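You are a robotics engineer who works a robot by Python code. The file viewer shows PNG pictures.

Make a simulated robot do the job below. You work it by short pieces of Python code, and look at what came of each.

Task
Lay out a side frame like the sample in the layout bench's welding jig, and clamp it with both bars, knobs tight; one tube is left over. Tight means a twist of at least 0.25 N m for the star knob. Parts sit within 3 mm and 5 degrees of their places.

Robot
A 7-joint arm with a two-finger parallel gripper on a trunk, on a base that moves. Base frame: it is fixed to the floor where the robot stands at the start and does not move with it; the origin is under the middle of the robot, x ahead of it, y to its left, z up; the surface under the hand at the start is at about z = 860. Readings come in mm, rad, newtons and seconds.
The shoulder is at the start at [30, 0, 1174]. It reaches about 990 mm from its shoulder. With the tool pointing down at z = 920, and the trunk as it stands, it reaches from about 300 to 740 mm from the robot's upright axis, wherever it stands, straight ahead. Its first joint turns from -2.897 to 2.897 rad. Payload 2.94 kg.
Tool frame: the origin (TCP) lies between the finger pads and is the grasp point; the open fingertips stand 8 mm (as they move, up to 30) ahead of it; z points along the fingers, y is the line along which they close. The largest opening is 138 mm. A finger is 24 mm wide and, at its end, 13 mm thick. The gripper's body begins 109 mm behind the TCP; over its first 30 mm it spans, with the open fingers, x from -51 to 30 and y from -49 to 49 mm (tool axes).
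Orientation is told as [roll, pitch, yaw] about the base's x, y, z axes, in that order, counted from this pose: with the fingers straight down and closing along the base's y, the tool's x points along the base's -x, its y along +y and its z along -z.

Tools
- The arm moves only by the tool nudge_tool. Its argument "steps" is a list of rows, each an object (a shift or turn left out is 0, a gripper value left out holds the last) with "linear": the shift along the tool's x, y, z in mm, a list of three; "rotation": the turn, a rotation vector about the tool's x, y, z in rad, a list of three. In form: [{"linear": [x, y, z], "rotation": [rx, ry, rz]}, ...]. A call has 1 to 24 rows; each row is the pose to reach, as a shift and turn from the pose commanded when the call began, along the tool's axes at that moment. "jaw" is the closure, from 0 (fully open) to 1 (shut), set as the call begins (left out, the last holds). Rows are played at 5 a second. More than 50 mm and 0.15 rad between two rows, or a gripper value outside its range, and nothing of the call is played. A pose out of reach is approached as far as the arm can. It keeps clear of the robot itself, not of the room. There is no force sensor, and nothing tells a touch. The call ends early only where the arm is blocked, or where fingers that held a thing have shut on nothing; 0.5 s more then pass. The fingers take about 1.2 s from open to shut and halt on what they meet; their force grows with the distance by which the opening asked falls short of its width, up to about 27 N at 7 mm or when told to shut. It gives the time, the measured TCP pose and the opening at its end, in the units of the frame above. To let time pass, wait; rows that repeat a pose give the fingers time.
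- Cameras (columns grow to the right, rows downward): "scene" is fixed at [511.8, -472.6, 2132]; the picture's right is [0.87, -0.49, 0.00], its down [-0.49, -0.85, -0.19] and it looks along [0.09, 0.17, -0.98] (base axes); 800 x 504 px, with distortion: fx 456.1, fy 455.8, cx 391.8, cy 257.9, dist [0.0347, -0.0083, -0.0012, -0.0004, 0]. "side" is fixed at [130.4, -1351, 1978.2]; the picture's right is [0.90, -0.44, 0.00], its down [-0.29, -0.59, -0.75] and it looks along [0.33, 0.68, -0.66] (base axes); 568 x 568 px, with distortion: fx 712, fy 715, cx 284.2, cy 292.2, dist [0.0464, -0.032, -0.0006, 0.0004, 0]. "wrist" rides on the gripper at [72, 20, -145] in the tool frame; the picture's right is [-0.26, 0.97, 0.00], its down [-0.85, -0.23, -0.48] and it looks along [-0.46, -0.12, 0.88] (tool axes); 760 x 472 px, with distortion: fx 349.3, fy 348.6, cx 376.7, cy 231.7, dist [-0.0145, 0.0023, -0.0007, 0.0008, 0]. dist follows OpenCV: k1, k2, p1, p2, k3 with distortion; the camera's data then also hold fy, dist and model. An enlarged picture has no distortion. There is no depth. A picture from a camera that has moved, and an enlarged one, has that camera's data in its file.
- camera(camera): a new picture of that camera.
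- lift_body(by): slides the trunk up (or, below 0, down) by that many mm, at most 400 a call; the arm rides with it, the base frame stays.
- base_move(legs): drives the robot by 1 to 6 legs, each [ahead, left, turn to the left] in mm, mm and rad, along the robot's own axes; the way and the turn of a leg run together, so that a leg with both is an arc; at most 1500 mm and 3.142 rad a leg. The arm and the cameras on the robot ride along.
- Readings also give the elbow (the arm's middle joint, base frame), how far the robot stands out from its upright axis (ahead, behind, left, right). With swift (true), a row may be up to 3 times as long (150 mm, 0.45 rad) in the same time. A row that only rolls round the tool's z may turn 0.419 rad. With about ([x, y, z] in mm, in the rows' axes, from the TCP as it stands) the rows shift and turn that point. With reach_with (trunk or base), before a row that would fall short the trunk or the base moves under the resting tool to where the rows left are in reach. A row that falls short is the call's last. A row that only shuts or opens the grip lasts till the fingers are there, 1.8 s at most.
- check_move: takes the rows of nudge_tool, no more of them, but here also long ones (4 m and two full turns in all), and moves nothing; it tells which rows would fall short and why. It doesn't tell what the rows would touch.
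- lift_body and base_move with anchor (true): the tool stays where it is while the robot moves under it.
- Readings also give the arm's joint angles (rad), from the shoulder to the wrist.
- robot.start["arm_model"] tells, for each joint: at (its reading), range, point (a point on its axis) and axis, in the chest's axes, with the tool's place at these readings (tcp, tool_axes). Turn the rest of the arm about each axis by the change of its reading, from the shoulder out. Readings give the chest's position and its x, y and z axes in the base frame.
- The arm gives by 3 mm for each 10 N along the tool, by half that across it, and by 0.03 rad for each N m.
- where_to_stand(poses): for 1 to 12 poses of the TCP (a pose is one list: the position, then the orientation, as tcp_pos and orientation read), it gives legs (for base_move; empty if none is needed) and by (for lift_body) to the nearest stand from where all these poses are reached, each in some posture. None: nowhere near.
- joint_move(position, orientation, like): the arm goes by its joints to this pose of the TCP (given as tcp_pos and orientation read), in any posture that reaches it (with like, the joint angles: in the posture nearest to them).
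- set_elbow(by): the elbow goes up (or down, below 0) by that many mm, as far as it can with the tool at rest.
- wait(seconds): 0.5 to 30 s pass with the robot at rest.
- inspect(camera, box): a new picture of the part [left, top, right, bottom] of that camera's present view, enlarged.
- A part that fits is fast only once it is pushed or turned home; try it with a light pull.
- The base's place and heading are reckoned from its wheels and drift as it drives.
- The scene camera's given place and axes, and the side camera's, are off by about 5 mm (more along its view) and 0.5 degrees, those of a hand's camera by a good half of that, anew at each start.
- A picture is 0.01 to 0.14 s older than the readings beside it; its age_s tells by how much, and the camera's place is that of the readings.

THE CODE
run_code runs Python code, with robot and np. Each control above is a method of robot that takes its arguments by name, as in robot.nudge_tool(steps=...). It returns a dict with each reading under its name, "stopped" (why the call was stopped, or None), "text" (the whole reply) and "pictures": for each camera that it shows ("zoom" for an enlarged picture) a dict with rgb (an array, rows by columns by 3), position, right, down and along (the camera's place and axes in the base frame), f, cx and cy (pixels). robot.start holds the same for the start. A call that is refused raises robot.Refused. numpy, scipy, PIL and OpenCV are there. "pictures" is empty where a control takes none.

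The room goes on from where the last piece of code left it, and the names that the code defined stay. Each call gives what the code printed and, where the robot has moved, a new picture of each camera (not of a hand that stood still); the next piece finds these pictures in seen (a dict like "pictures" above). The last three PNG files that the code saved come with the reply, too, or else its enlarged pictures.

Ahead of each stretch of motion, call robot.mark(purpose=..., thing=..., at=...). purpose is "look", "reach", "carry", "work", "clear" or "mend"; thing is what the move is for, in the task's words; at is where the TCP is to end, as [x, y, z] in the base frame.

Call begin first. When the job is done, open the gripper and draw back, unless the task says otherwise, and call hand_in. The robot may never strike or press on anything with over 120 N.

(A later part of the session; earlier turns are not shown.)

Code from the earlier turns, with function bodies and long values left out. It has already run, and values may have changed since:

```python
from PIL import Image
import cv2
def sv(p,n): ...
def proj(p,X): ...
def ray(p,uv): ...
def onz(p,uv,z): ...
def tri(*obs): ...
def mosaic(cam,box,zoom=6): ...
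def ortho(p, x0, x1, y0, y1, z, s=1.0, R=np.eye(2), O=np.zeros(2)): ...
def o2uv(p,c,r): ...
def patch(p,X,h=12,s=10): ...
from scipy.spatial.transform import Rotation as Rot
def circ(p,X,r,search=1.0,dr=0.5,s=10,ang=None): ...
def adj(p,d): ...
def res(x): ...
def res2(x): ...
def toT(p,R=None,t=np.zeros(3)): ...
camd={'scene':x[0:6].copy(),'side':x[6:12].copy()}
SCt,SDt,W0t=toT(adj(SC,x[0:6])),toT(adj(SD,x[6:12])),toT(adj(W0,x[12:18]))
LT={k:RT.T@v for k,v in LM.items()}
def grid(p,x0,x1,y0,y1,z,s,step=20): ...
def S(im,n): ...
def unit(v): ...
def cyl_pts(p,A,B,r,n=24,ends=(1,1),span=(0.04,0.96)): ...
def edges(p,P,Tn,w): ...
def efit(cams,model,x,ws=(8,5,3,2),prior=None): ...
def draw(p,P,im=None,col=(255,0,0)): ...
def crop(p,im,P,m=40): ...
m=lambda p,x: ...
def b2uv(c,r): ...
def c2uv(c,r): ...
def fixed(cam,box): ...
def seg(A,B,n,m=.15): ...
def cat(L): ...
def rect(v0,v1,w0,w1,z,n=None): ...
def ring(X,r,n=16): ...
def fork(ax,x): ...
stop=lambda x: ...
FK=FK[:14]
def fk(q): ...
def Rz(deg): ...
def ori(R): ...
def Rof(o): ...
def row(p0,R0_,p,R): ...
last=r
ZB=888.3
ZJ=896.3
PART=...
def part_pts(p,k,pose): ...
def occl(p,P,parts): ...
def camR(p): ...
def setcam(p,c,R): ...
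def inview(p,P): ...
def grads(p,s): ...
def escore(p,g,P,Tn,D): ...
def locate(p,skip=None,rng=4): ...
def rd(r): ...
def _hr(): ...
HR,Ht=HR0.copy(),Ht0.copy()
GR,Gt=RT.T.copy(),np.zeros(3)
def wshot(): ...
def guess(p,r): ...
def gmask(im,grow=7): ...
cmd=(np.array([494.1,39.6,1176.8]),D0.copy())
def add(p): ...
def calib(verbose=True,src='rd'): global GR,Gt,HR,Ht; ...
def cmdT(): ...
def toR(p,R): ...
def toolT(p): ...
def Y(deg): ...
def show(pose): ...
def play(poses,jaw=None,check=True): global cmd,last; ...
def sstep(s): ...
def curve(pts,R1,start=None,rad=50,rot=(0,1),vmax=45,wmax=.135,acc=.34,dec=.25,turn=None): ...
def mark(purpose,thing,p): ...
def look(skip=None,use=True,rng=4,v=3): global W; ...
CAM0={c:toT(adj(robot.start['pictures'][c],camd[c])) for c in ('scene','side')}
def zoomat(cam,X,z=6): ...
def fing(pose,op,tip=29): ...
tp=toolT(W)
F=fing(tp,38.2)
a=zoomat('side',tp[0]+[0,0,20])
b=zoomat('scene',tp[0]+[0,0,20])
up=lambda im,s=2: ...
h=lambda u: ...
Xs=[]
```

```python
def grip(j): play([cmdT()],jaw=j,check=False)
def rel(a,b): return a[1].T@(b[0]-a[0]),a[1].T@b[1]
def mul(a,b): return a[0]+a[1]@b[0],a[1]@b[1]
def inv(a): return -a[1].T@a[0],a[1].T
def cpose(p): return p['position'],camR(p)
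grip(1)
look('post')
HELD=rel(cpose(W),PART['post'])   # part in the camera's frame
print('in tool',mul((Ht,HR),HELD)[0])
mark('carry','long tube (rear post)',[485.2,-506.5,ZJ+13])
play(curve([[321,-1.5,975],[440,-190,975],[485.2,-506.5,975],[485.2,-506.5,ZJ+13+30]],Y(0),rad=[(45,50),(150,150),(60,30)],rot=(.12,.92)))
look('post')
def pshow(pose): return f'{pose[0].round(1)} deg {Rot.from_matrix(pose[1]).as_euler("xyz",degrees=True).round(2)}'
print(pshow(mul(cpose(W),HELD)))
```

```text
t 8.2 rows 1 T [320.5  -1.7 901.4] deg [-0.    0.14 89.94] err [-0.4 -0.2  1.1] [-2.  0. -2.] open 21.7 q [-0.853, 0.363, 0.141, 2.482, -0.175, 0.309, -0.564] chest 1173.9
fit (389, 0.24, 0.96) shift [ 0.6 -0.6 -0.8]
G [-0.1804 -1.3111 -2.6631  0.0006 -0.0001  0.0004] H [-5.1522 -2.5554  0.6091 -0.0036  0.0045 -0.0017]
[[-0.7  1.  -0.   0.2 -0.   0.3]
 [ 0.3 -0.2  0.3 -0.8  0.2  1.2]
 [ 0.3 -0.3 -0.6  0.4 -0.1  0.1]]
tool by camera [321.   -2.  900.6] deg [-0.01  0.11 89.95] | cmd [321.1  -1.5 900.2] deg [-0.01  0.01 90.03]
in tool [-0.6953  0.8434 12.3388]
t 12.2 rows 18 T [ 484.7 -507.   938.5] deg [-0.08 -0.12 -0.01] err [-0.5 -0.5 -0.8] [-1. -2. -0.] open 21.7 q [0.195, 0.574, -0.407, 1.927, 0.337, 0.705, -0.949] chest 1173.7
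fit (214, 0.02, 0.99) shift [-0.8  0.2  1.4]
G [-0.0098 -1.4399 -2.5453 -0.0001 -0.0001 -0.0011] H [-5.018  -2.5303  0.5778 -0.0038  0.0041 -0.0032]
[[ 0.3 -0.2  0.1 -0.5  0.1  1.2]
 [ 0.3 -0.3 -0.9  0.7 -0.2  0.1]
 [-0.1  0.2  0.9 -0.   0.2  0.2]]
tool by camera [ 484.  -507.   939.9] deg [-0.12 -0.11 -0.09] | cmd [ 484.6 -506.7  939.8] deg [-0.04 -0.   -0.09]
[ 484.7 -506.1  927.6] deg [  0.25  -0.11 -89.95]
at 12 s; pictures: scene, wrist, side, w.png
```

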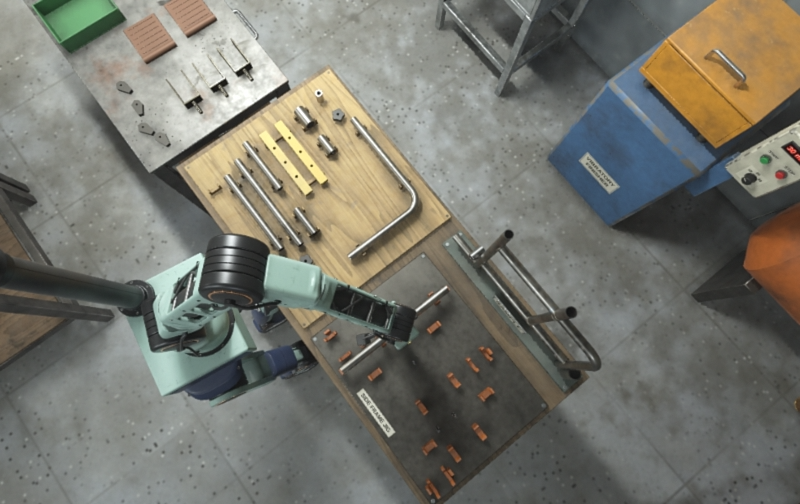

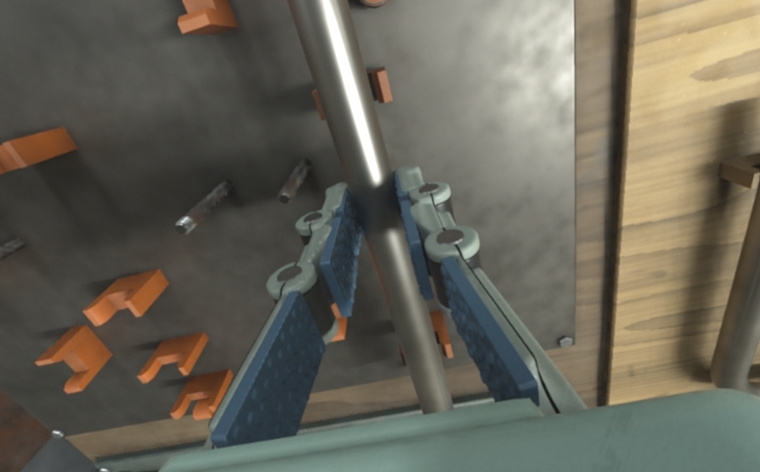

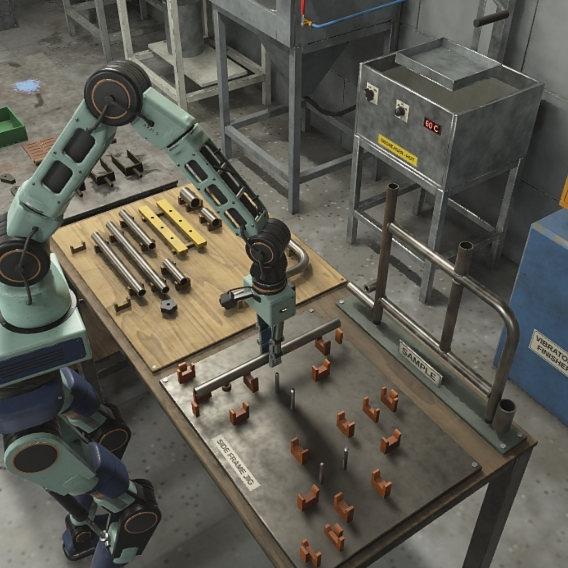

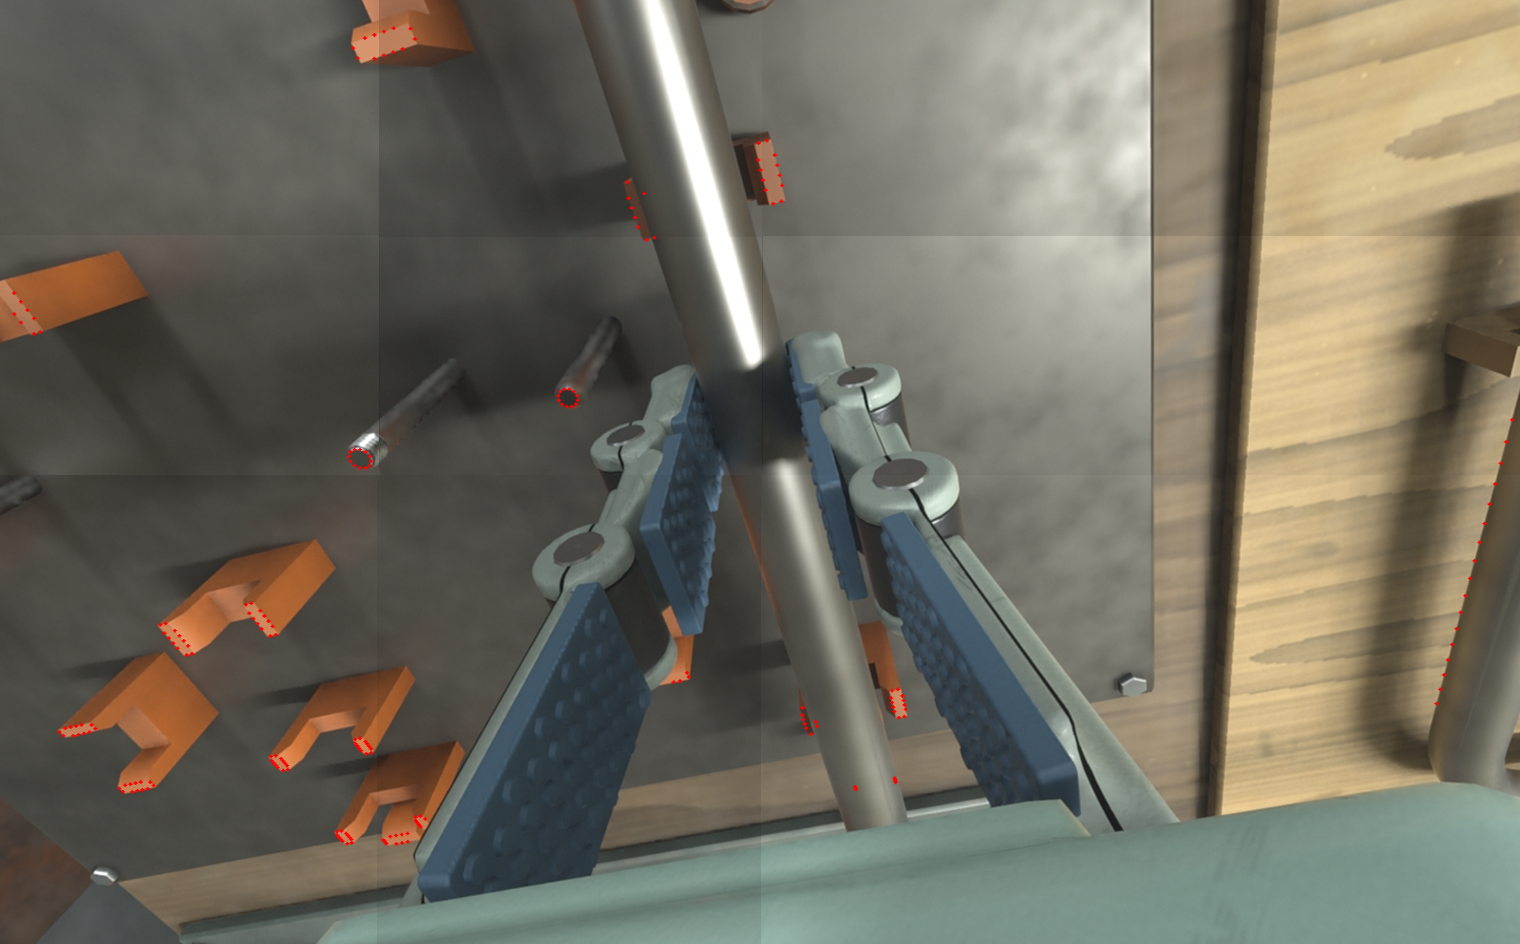

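```python
def fmos(cam,P,m=8):
    u=proj(CAM0[cam],P); H,Wd=CAM0[cam]['rgb'].shape[:2]
    a=u.min(0)-m;b=u.max(0)+m; c=(a+b)/2; s=np.maximum(b-a,[Wd/6,H/6])/2
    c=np.clip(c,s,np.array([Wd,H])-s)
    p=mosaic(cam,list(c-s)+list(c+s+1e-6*0)); p=toT(adj(p,camd[cam]))
    p['mask']=(cv2.erode((p['rgb'].sum(2)>0).astype(np.uint8),np.ones((15,15),np.uint8))>0)
    return p
def measure(k,pose,wrist=True,cams=None,prior=(5,5,5,.03,.03,.03),ws=(8,5,3,2,2)):
    P=part_pts(CAM0['side'],k,pose)[0]
    global MC
    cs=cams or [fmos('side',P),fmos('scene',P)]+([W] if wrist else []); MC=cs
    mk=lambda x:(pose[0]+x[:3],Rot.from_rotvec(x[3:]/100).as_matrix()@pose[1])
    pr=np.array(prior)*[1,1,1,100,100,100]
    x,e=efit(cs,lambda p,x:part_pts(p,k,mk(x)),np.zeros(6),ws=ws,prior=pr)
    q=mk(x); ims=[]
    for p in cs:
        P=part_pts(p,k,q)[0]; im=crop(p,draw(p,P),P,60); s=min(2.5,700/im.shape[0],(1000 if len(cs)<3 else 750)/im.shape[1]); im=cv2.resize(im,None,fx=s,fy=s,interpolation=cv2.INTER_CUBIC if s>1 else cv2.INTER_AREA); ims.append(im)
    Hh=max(i.shape[0] for i in ims); S(np.hstack([np.pad(i,((0,Hh-i.shape[0]),(0,4),(0,0))) for i in ims]),'m.png')
    print(k,'measured',pshow(q),'e',round(e,2)); return q
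q=measure('post',mul(cpose(W),HELD))
```

```text
post measured [ 484.6 -506.9  927. ] deg [  0.38  -0.11 -89.99] e 0.25
at 12 s; pictures: none, as the robot has not moved
```

```python
def S(im,n):
    s=min(1,1800/max(im.shape[:2]))
    if s<1: im=cv2.resize(im,None,fx=s,fy=s,interpolation=cv2.INTER_AREA)
    Image.fromarray(im).save(n)
GOAL={k:(np.array(p,float),Rz(a)) for k,(p,a) in {'post':((485.2,-506.5,ZJ),-90),'caster':((340.2,-875.5,ZJ),-90),'L':((570.2,-846.5,ZJ),0),'rail':((370.2,-676.5,ZJ),0),'brace':((470.2,-706.5,ZJ),-90),'socket':((611.7,-706.5,ZJ),-90),'lever':((335.2,-450.0,ZJ),0),'boss':((390.25,-483.6,ZJ+20),0),'bar1':((470.2,-606.5,919.3),0),'bar2':((470.2,-774.55,919.3),-90)}.items()}
def target(q,goal,dz=0):
    t=mul(mul(goal,inv(q)),cmdT()); return t[0]+[0,0,dz],t[1]
def lower(t,via=14,vmax=14):
    play(curve([t[0]+[0,0,via],t[0]],t[1],rad=8,vmax=vmax,rot=(0,.5),acc=.6,dec=.3))
t=target(q,GOAL['post'],-.3); print(show(t))
lower(t)
PART['post']=GOAL['post']
look('post',use=False); q=measure('post',GOAL['post'])
```

```text
[ 485.3 -506.3  908.7] deg [ 0.07  0.37 -0.09]
t 13.3 rows 4 T [ 486.7 -506.8  910.5] deg [ 0.11  0.34 -0.1 ] err [ 1.5 -0.5  1.7] [ 1. -1. -0.] open 21.7 q [0.22, 0.639, -0.374, 1.918, 0.363, 0.656, -0.965] chest 1173.8
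fit (181, 0.0, 0.99) shift [-1.2  0.1 -0.1]
tool by camera [ 485.9 -506.7  910.6] deg [ 0.14  0.14 -0.12] | cmd [ 485.3 -506.3  908.7] deg [ 0.07  0.37 -0.09]
post measured [ 486.7 -506.5  898. ] deg [  0.08  -0.   -90.06] e 0.25
at 13 s; pictures: scene, wrist, side, w.png, m.png
```

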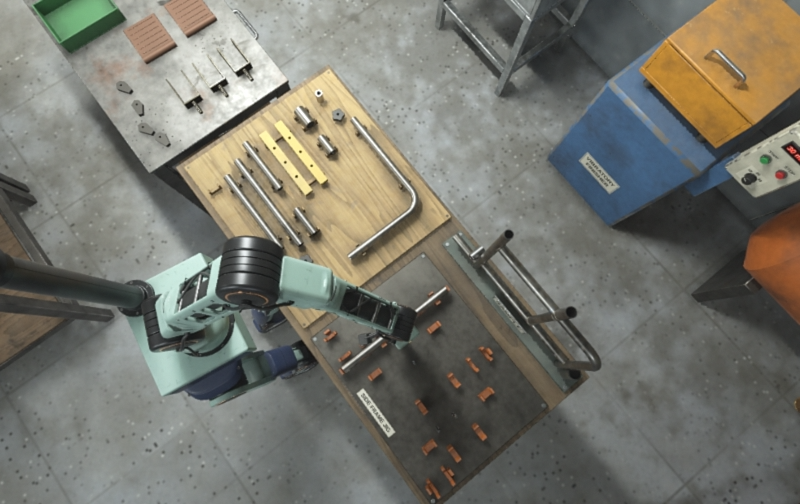

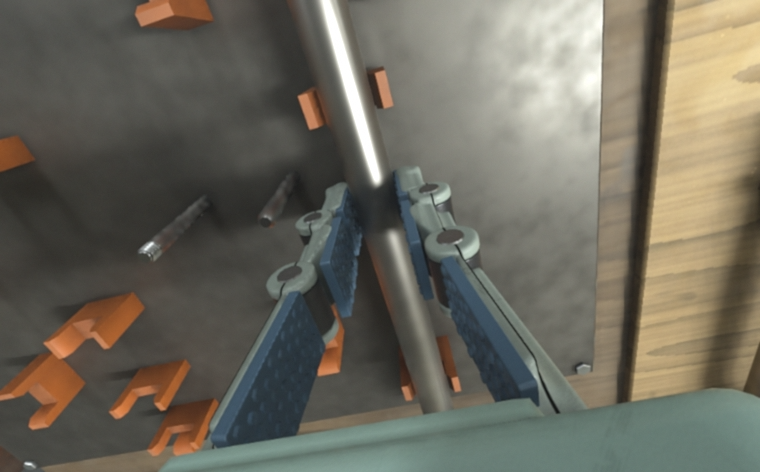

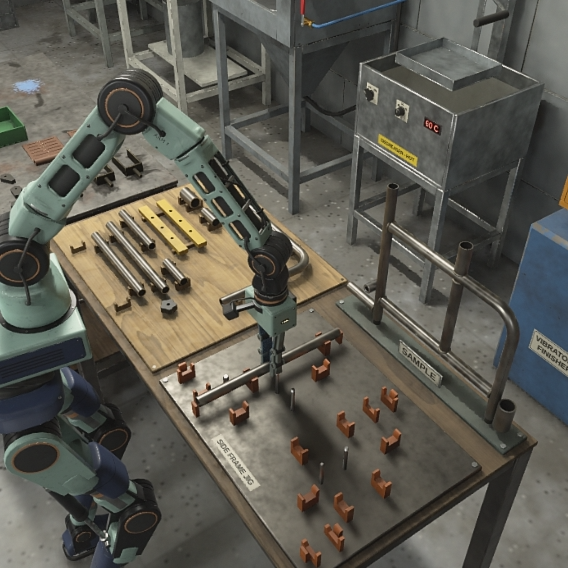

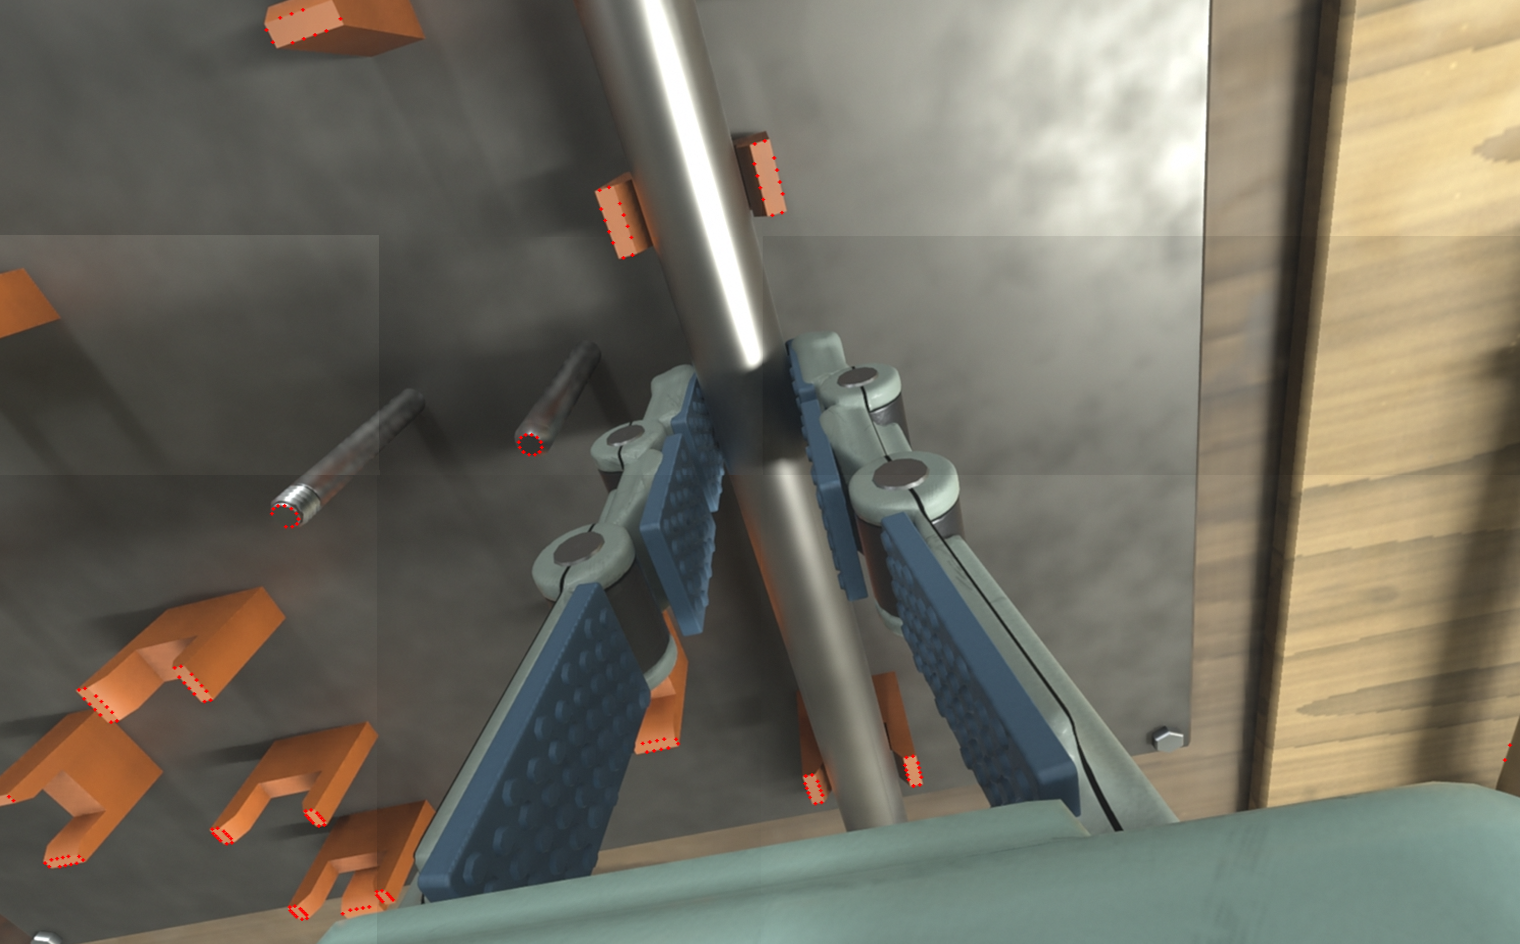

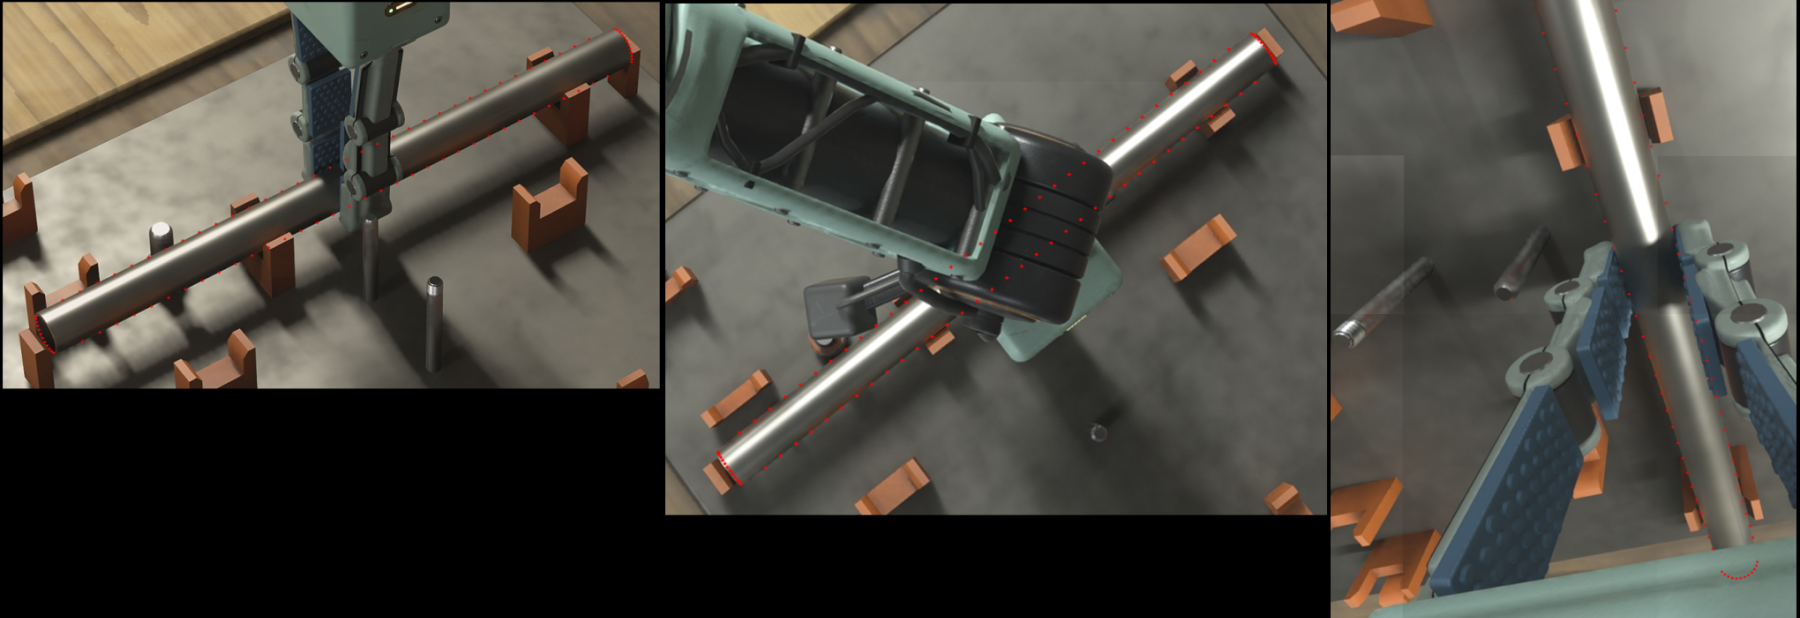

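```python
def onplane(p,uv,ax,val):
    d=ray(p,uv); return p['position']+d*(val-p['position'][ax])/d[ax]
for ax,x_ in FK[:10]:
    v,w,z,ho,tw,t=x_
    if ax=='v': m_=lambda p,x:cat([seg((v+s*7,w-2,x[0]),(v+s*7,w+10,x[0]),8) for s in (-1,)])
    else: m_=lambda p,x:cat([seg((v-6,w+s*7,x[0]),(v+10,w+s*7,x[0]),8) for s in (-1,1)])
    print(efit([SDt],m_,[886.3],ws=(6,3,2))[0].round(1),end=' ')
print()
print('collar',efit([SDt],lambda p,x:ring((390.25,-483.6,x[0]),x[1],32),[878,9.5],ws=(6,3,2)))
Q=np.array([[390,-483.6,866],[390,-483.6,905]]); im1=up(crop(SDt,draw(SDt,ring((390.25,-483.6,878.3),9.5)[0]),Q,50),4)
Q=np.array([[470.2,-606.5,915],[470.2,-606.5,930]]); im2=up(crop(SDt,draw(SDt,np.array([[470.2-1.2,-610.3,z] for z in (928.3,923.3,918.3)])),Q,30),8)
S(im1,'p1.png');S(im2,'p2.png')
u=proj(W,LT['stA'])/2
z=robot.inspect(camera='wrist',box=[int(u[0]-53),int(u[1]-45),int(u[0]+73),int(u[1]+33)])['pictures']['zoom']; sv(z,'p3.png')
```

```text
[887.2] [887.2] [887.1] [887.3] [887.3] [887.2] [887.] [887.1] [887.2] [887.] 
collar (array([876.894 ,   9.9285]), np.float64(0.12523666033254463))
at 13 s; pictures: p1.png, p2.png, p3.png
```

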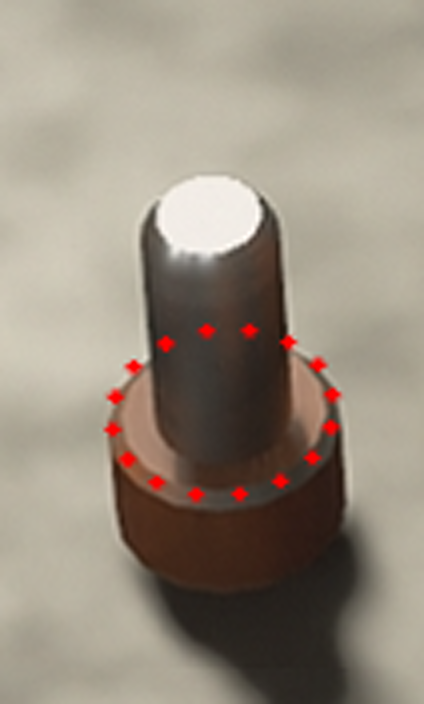

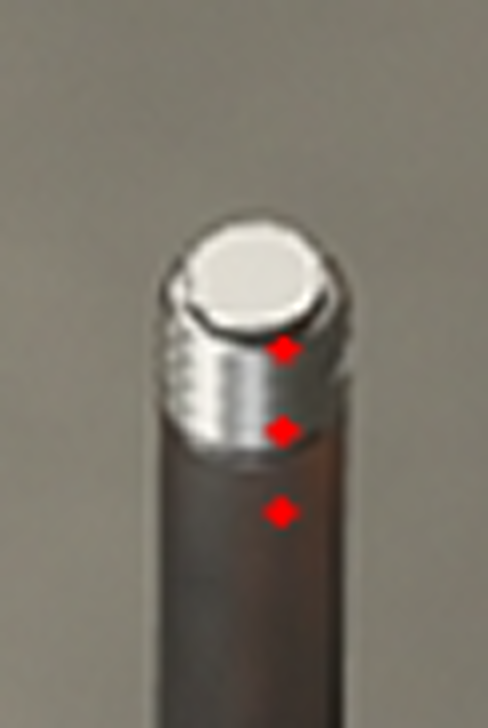

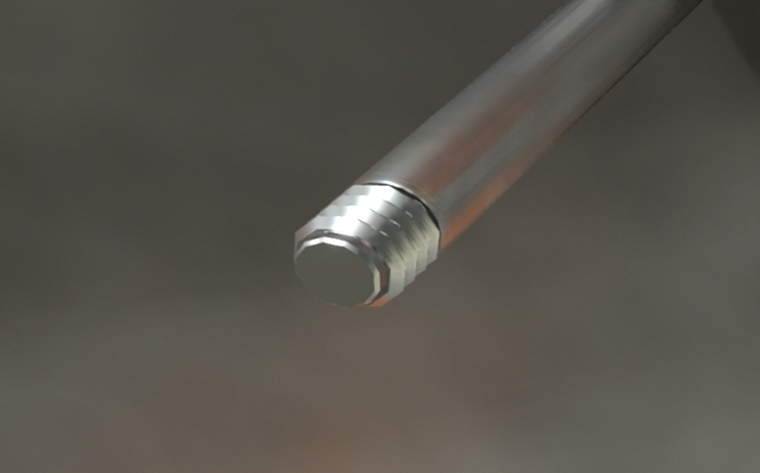

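```python
ZJ=898.25
for k in GOAL: GOAL[k][0][2]+=1.95
PART['post']=(np.array([486.7,-506.5,ZJ]),Rz(-90))
J=lambda mm:1-mm/137.5
def release(thing,op,z=962):
    p,R=cmdT(); mark('clear',thing,[p[0],p[1],z]); grip(J(op))
    play(curve([[p[0],p[1],z]],R,vmax=30,acc=.5,dec=1))
release('long tube (rear post)',32)
c=PART['caster'][0]
mark('reach','thick short tube (caster socket)',c+[0,0,12])
play(curve([[490,-490,985],[c[0],c[1],985],[c[0],c[1],945]],Y(90),rad=[(20,60),(70,40)],rot=(.03,.9),acc=.5),jaw=J(52))
look();
```

```text
t 13.9 rows 1 T [ 486.9 -507.2  908.6] deg [ 0.11  0.34 -0.04] err [ 1.7 -0.9 -0.2] [ 1. -1.  1.] open 32.2 q [0.22, 0.642, -0.374, 1.92, 0.365, 0.651, -0.967] chest 1173.7
t 15.0 rows 3 T [ 483.6 -506.5  962. ] deg [ 0.11  0.34 -0.04] err [-1.6 -0.2 -0. ] [ 1. -1.  1.] open 32.2 q [0.187, 0.534, -0.419, 1.909, 0.3, 0.764, -0.92] chest 1173.7
t 19.0 rows 18 T [655.7 147.7 944.1] deg [ 0.22  0.   89.69] err [ 0.5 -1.  -0.9] [-0.  4. -5.] open 51.9 q [-0.726, 0.988, 0.058, 1.047, -0.054, 1.112, -0.934] chest 1174.1
fit (293, 0.26, 0.9) shift [-0.8  0.3  0.5]
G [ 0.1048 -1.7284 -2.5393 -0.0001 -0.0004 -0.0005] H [-5.1348 -2.4944  0.6061 -0.004   0.0045 -0.0027]
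[[ 0.5 -0.4 -0.9  1.1 -0.   0.1]
 [-0.2  0.2  0.8 -0.2  0.2  0.1]
 [-0.5  0.1  0.3 -1.2 -0.1  0. ]]
tool by camera [655.  147.7 944.6] deg [ 0.2   0.08 89.72] | cmd [654.9 148.8 945.2] deg [-0.02  0.   90.03]
at 19 s; pictures: scene, wrist, side, w.png
```

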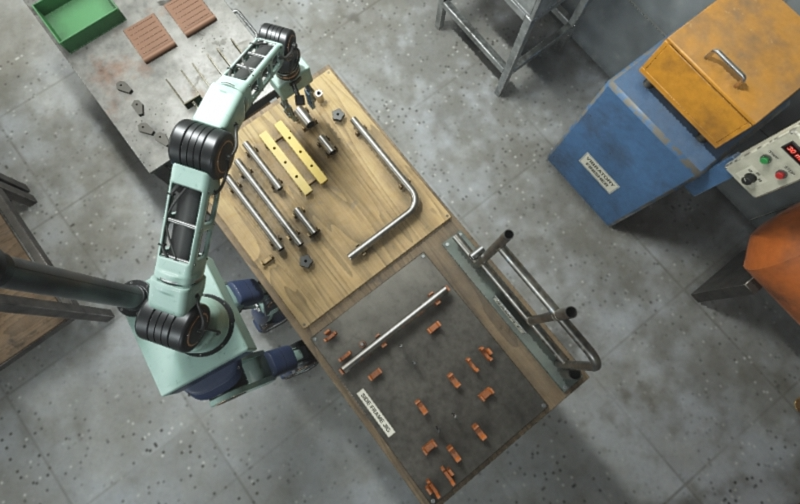

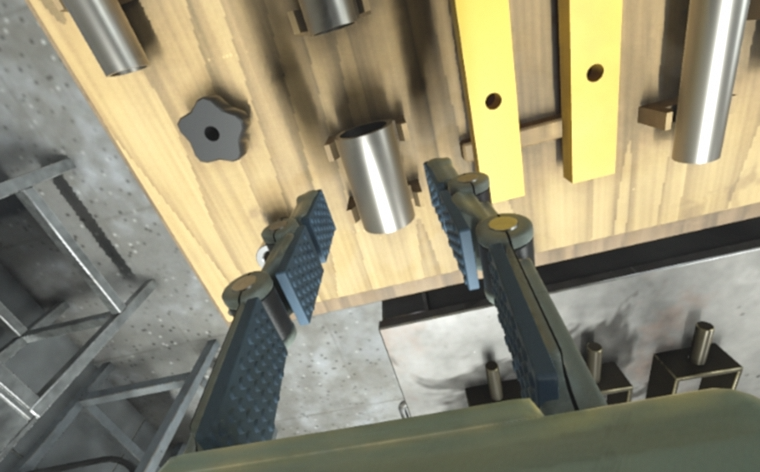

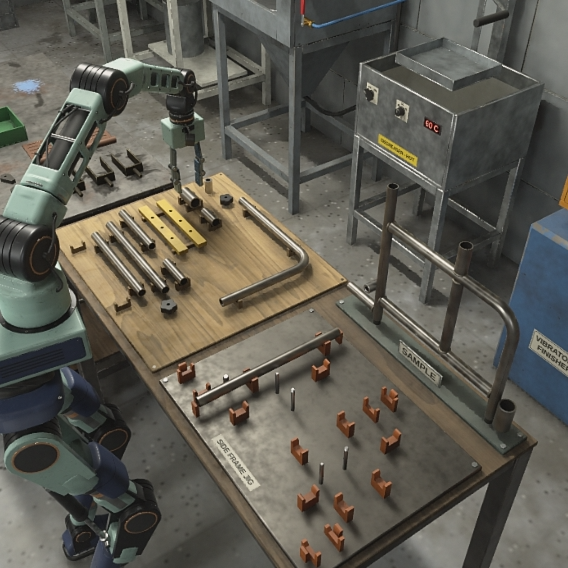

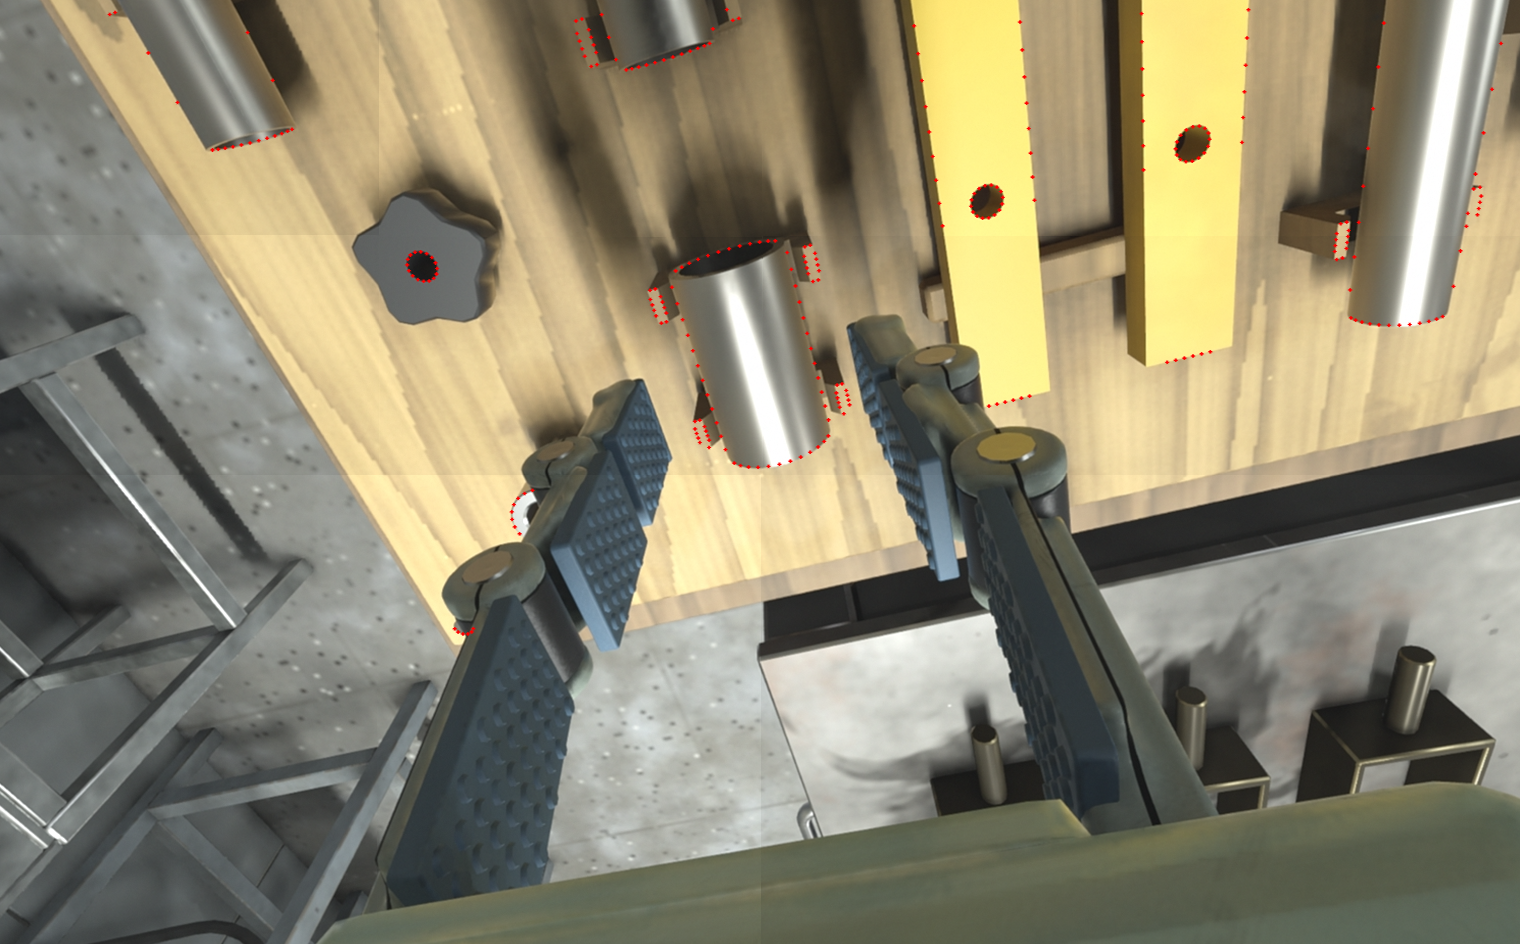

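```python
LOG=[]
_play=play
def play(poses,jaw=None,check=True):
    st=cmdT(); q0=np.array(last['joint angles'])
    _play(poses,jaw,check)
    LOG.append(dict(path=[toR(*q) for q in [st]+list(poses)],cmd=(cmd[0].copy(),cmd[1].copy()),rd=rd(last),q0=q0,q=np.array(last['joint angles'])))
def take(k):
    global HELD
    grip(1); look(k,v=2); HELD=rel(cpose(W),PART[k]); print('in tool',mul((Ht,HR),HELD)[0].round(1))
def hover(k,**kw):
    t,R=rd(last); PART[k]=mul(mul((GR@t+Gt,GR@R),(Ht,HR)),HELD)
    look(k,v=2); q=mul(cpose(W),HELD); print('expected',pshow(q)); PART[k]=measure(k,q,**kw); return PART[k]
play(curve([c+[0,0,12]],Y(90),vmax=25,acc=.5,dec=.35))
take('caster')
g=GOAL['caster'][0]
mark('carry','thick short tube (caster socket)',g+[0,0,12])
play(curve([c+[0,0,82]],Y(90),vmax=32,acc=.5,dec=1))
rows=curve([[g[0],g[1],985],g+[0,0,12+32]],Y(0),rad=[(50,30)],rot=(.03,.92),vmax=49.5,acc=.8,dec=.4); print(len(rows))
play(rows)
q=hover('caster')
```

```text
t 20.2 rows 4 T [656.4 147.7 900.1] deg [ 0.09 -0.11 89.72] err [ 1.2 -1.  -0.2] [ 2.  2. -5.] open 51.9 q [-0.724, 1.049, 0.059, 1.063, -0.059, 1.035, -0.93] chest 1174.1
t 21.3 rows 1 T [656.3 147.6 900.2] deg [ 0.09  0.01 89.66] err [ 1.1 -1.1 -0.1] [-0.  2. -6.] open 33.8 q [-0.724, 1.049, 0.059, 1.063, -0.059, 1.033, -0.93] chest 1174.0
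fit (191, 0.25, 0.94) shift [-1.4  0.2 -0.6]
G [-0.3103 -1.9999 -2.5553 -0.0001 -0.0002 -0.    ] H [-5.2054 -2.4458  0.6115 -0.0037  0.0044 -0.0023]
[[-0.2 -0.1  0.5 -1.3 -0.1 -0. ]
 [-1.   0.1 -0.5  0.1 -0.6  0.3]]
tool by camera [655.  147.8 899.6] deg [ 0.06  0.   89.71] | cmd [654.9 148.8 900.2] deg [ 0.01  0.   90.03]
in tool [-0.9 -0.2 11.3]
t 22.4 rows 3 T [655.6 147.3 969.9] deg [ 0.1   0.01 89.69] err [ 0.4 -1.4 -0.4] [-0.  2. -5.] open 33.8 q [-0.719, 0.951, 0.07, 1.037, -0.061, 1.157, -0.93] chest 1174.0
24
t 27.7 rows 24 T [ 338.2 -876.3  943.3] deg [ 0.22  0.22 -0.15] err [-2.  -0.8  1.1] [ 4.  4. -3.] open 33.8 q [0.974, 1.197, -0.408, 0.681, 0.393, 1.316, -1.382] chest 1174.2
fit (150, 0.01, 0.97) shift [-0.8  0.3 -0.5]
G [ 0.0048 -1.7631 -2.6588 -0.0002 -0.0005 -0.0008] H [-5.2314 -2.4017  0.6901 -0.0038  0.0041 -0.003 ]
[[-1.1  0.2 -0.4 -0.1 -0.4  0.2]
 [-0.3  0.1 -0.4 -1.2 -2.9  0.3]]
tool by camera [ 337.8 -876.2  943.2] deg [ 0.15  0.03 -0.17] | cmd [ 339.6 -875.4  942.3] deg [-0.   -0.01 -0.04]
expected [ 338.8 -876.3  931.8] deg [ -0.01   0.08 -89.83]
caster measured [ 338.9 -876.   931.9] deg [ -0.12   0.08 -89.88] e 0.32
at 28 s; pictures: scene, wrist, side, w.png, m.png
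```

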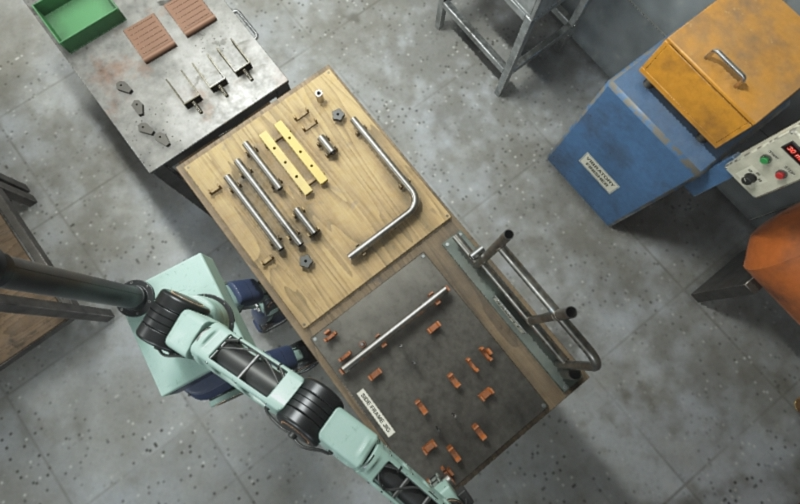

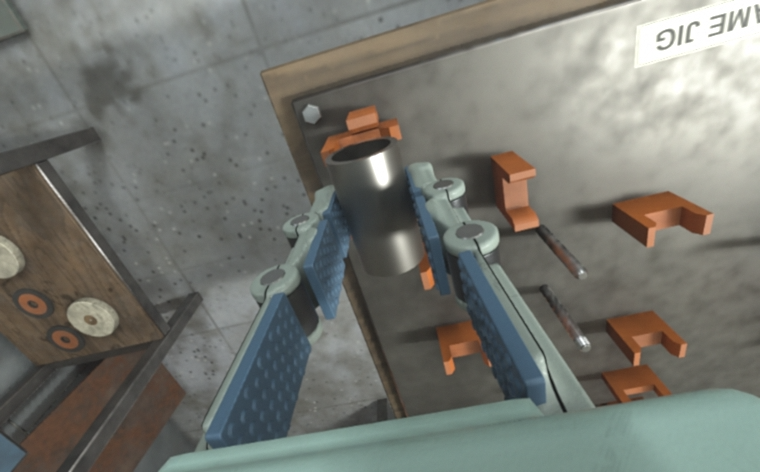

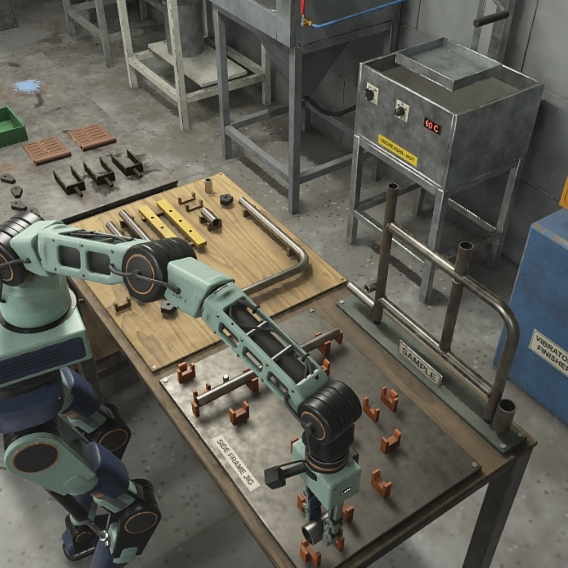

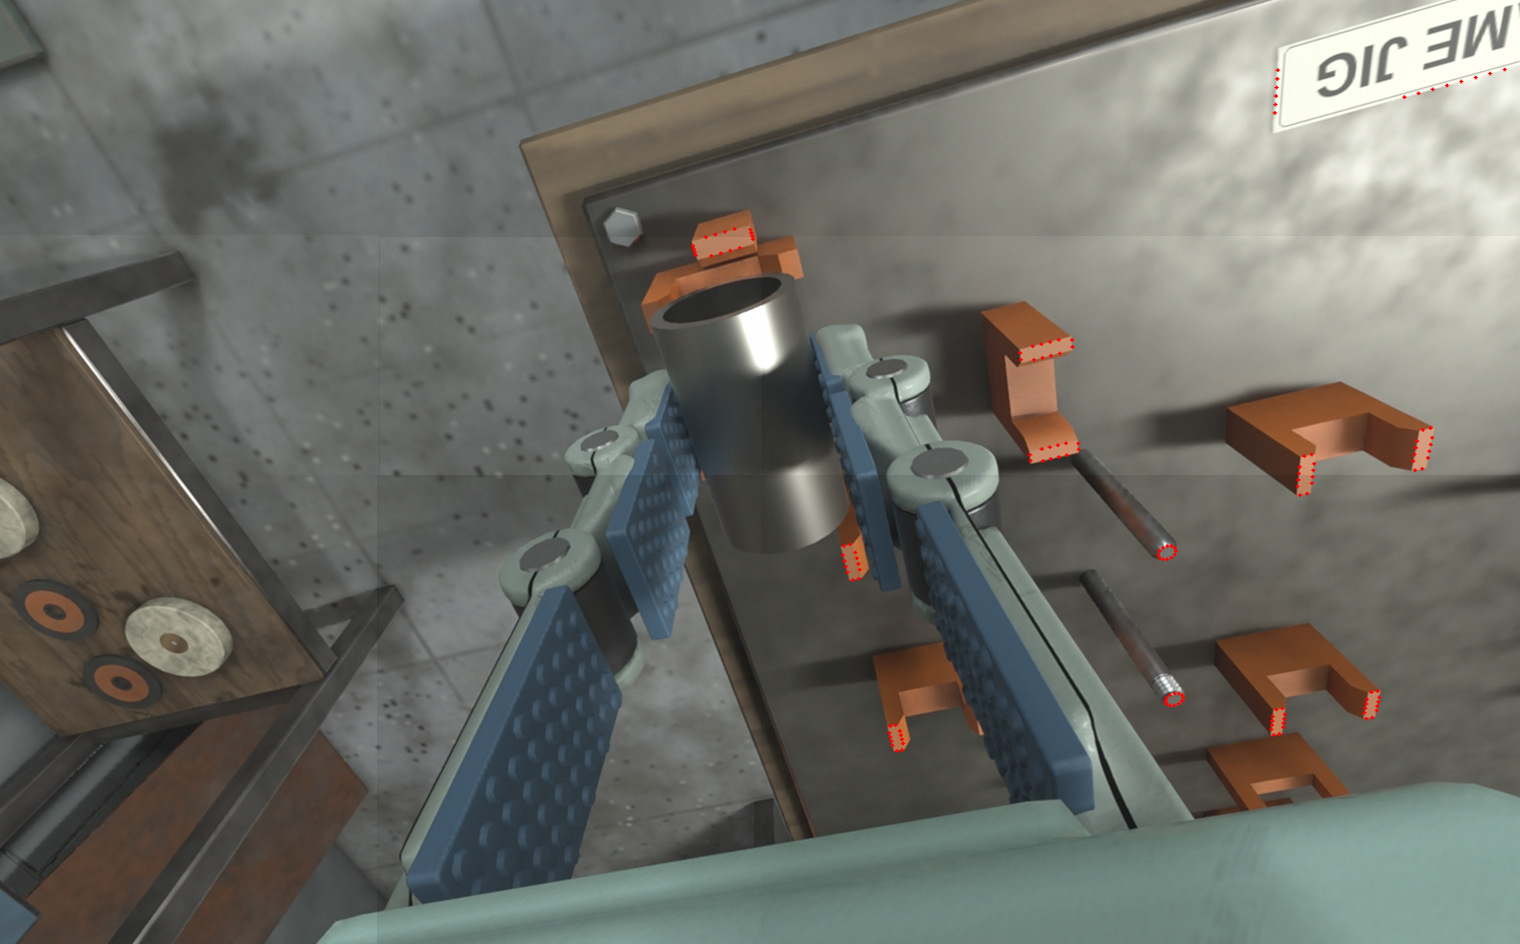

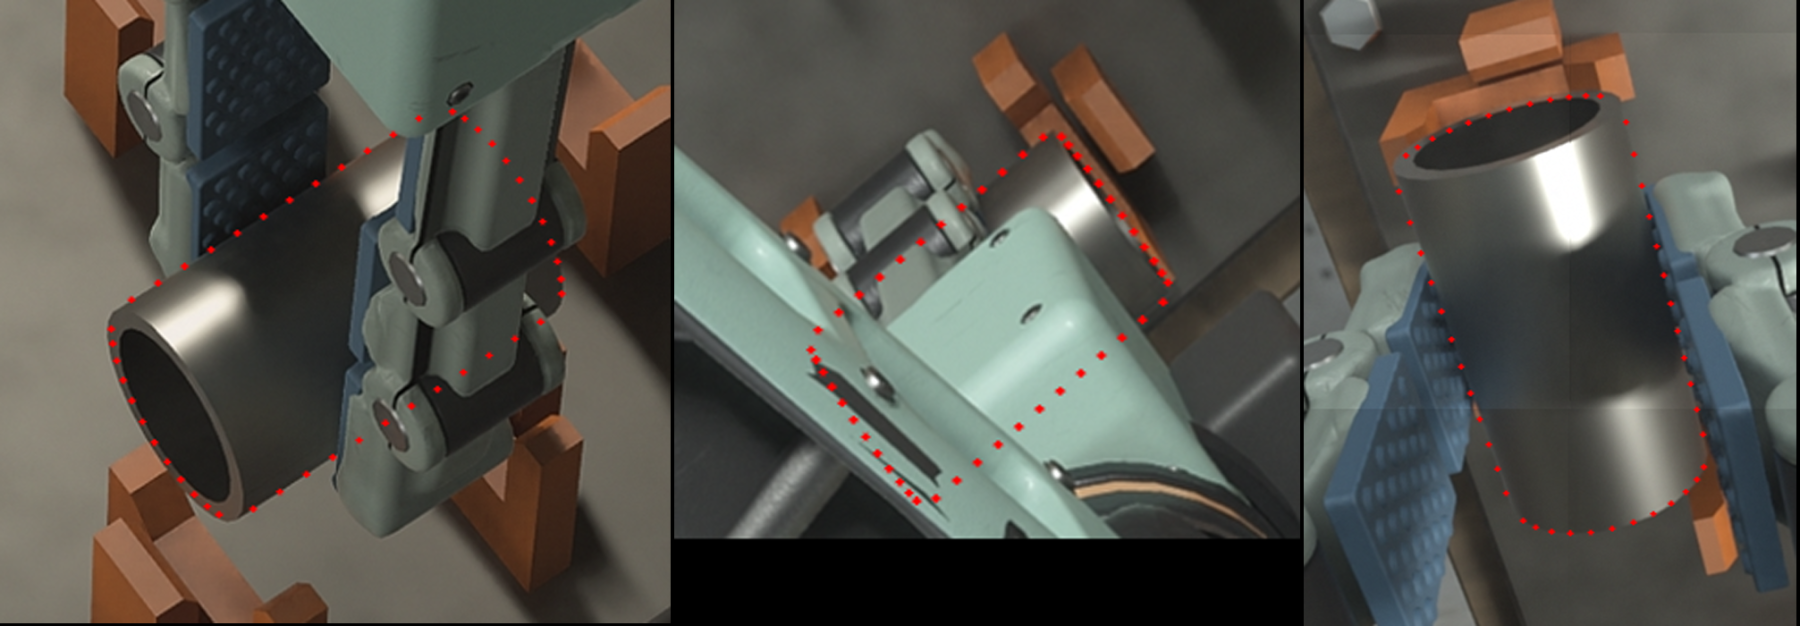

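```python
GOAL['caster'][0][1]=-875.8
t=target(q,GOAL['caster'],-.6); print(show(t))
lower(t); q=hover('caster')
```

```text
[ 340.9 -875.2  908. ] deg [-0.09 -0.14 -0.16]
t 29.0 rows 5 T [ 340.1 -876.6  909.9] deg [-0.18 -0.14 -0.14] err [-0.8 -1.4  1.9] [-2. -0.  0.] open 33.8 q [0.974, 1.234, -0.394, 0.703, 0.396, 1.251, -1.386] chest 1174.2
fit (107, 0.21, 0.96) shift [-0.6 -0.  -0.2]
G [ 0.3117 -1.5798 -2.7614 -0.0001 -0.0008 -0.0011] H [-5.2702 -2.3977  0.699  -0.0041  0.0041 -0.0033]
[[-0.1  0.1 -0.3 -1.7 -2.7  0.4]
 [-0.4 -0.  -0.1  1.9 -0.5 -0.2]]
tool by camera [ 339.6 -876.3  909.8] deg [-0.07 -0.19 -0.17] | cmd [ 340.6 -875.2  907.9] deg [-0.08 -0.16 -0.18]
expected [ 340.6 -876.4  898.4] deg [  0.2   -0.12 -89.81]
caster measured [ 341.  -876.1  898.4] deg [ -0.84  -0.12 -90.02] e 0.29
at 29 s; pictures: scene, wrist, side, w.png, m.png
```

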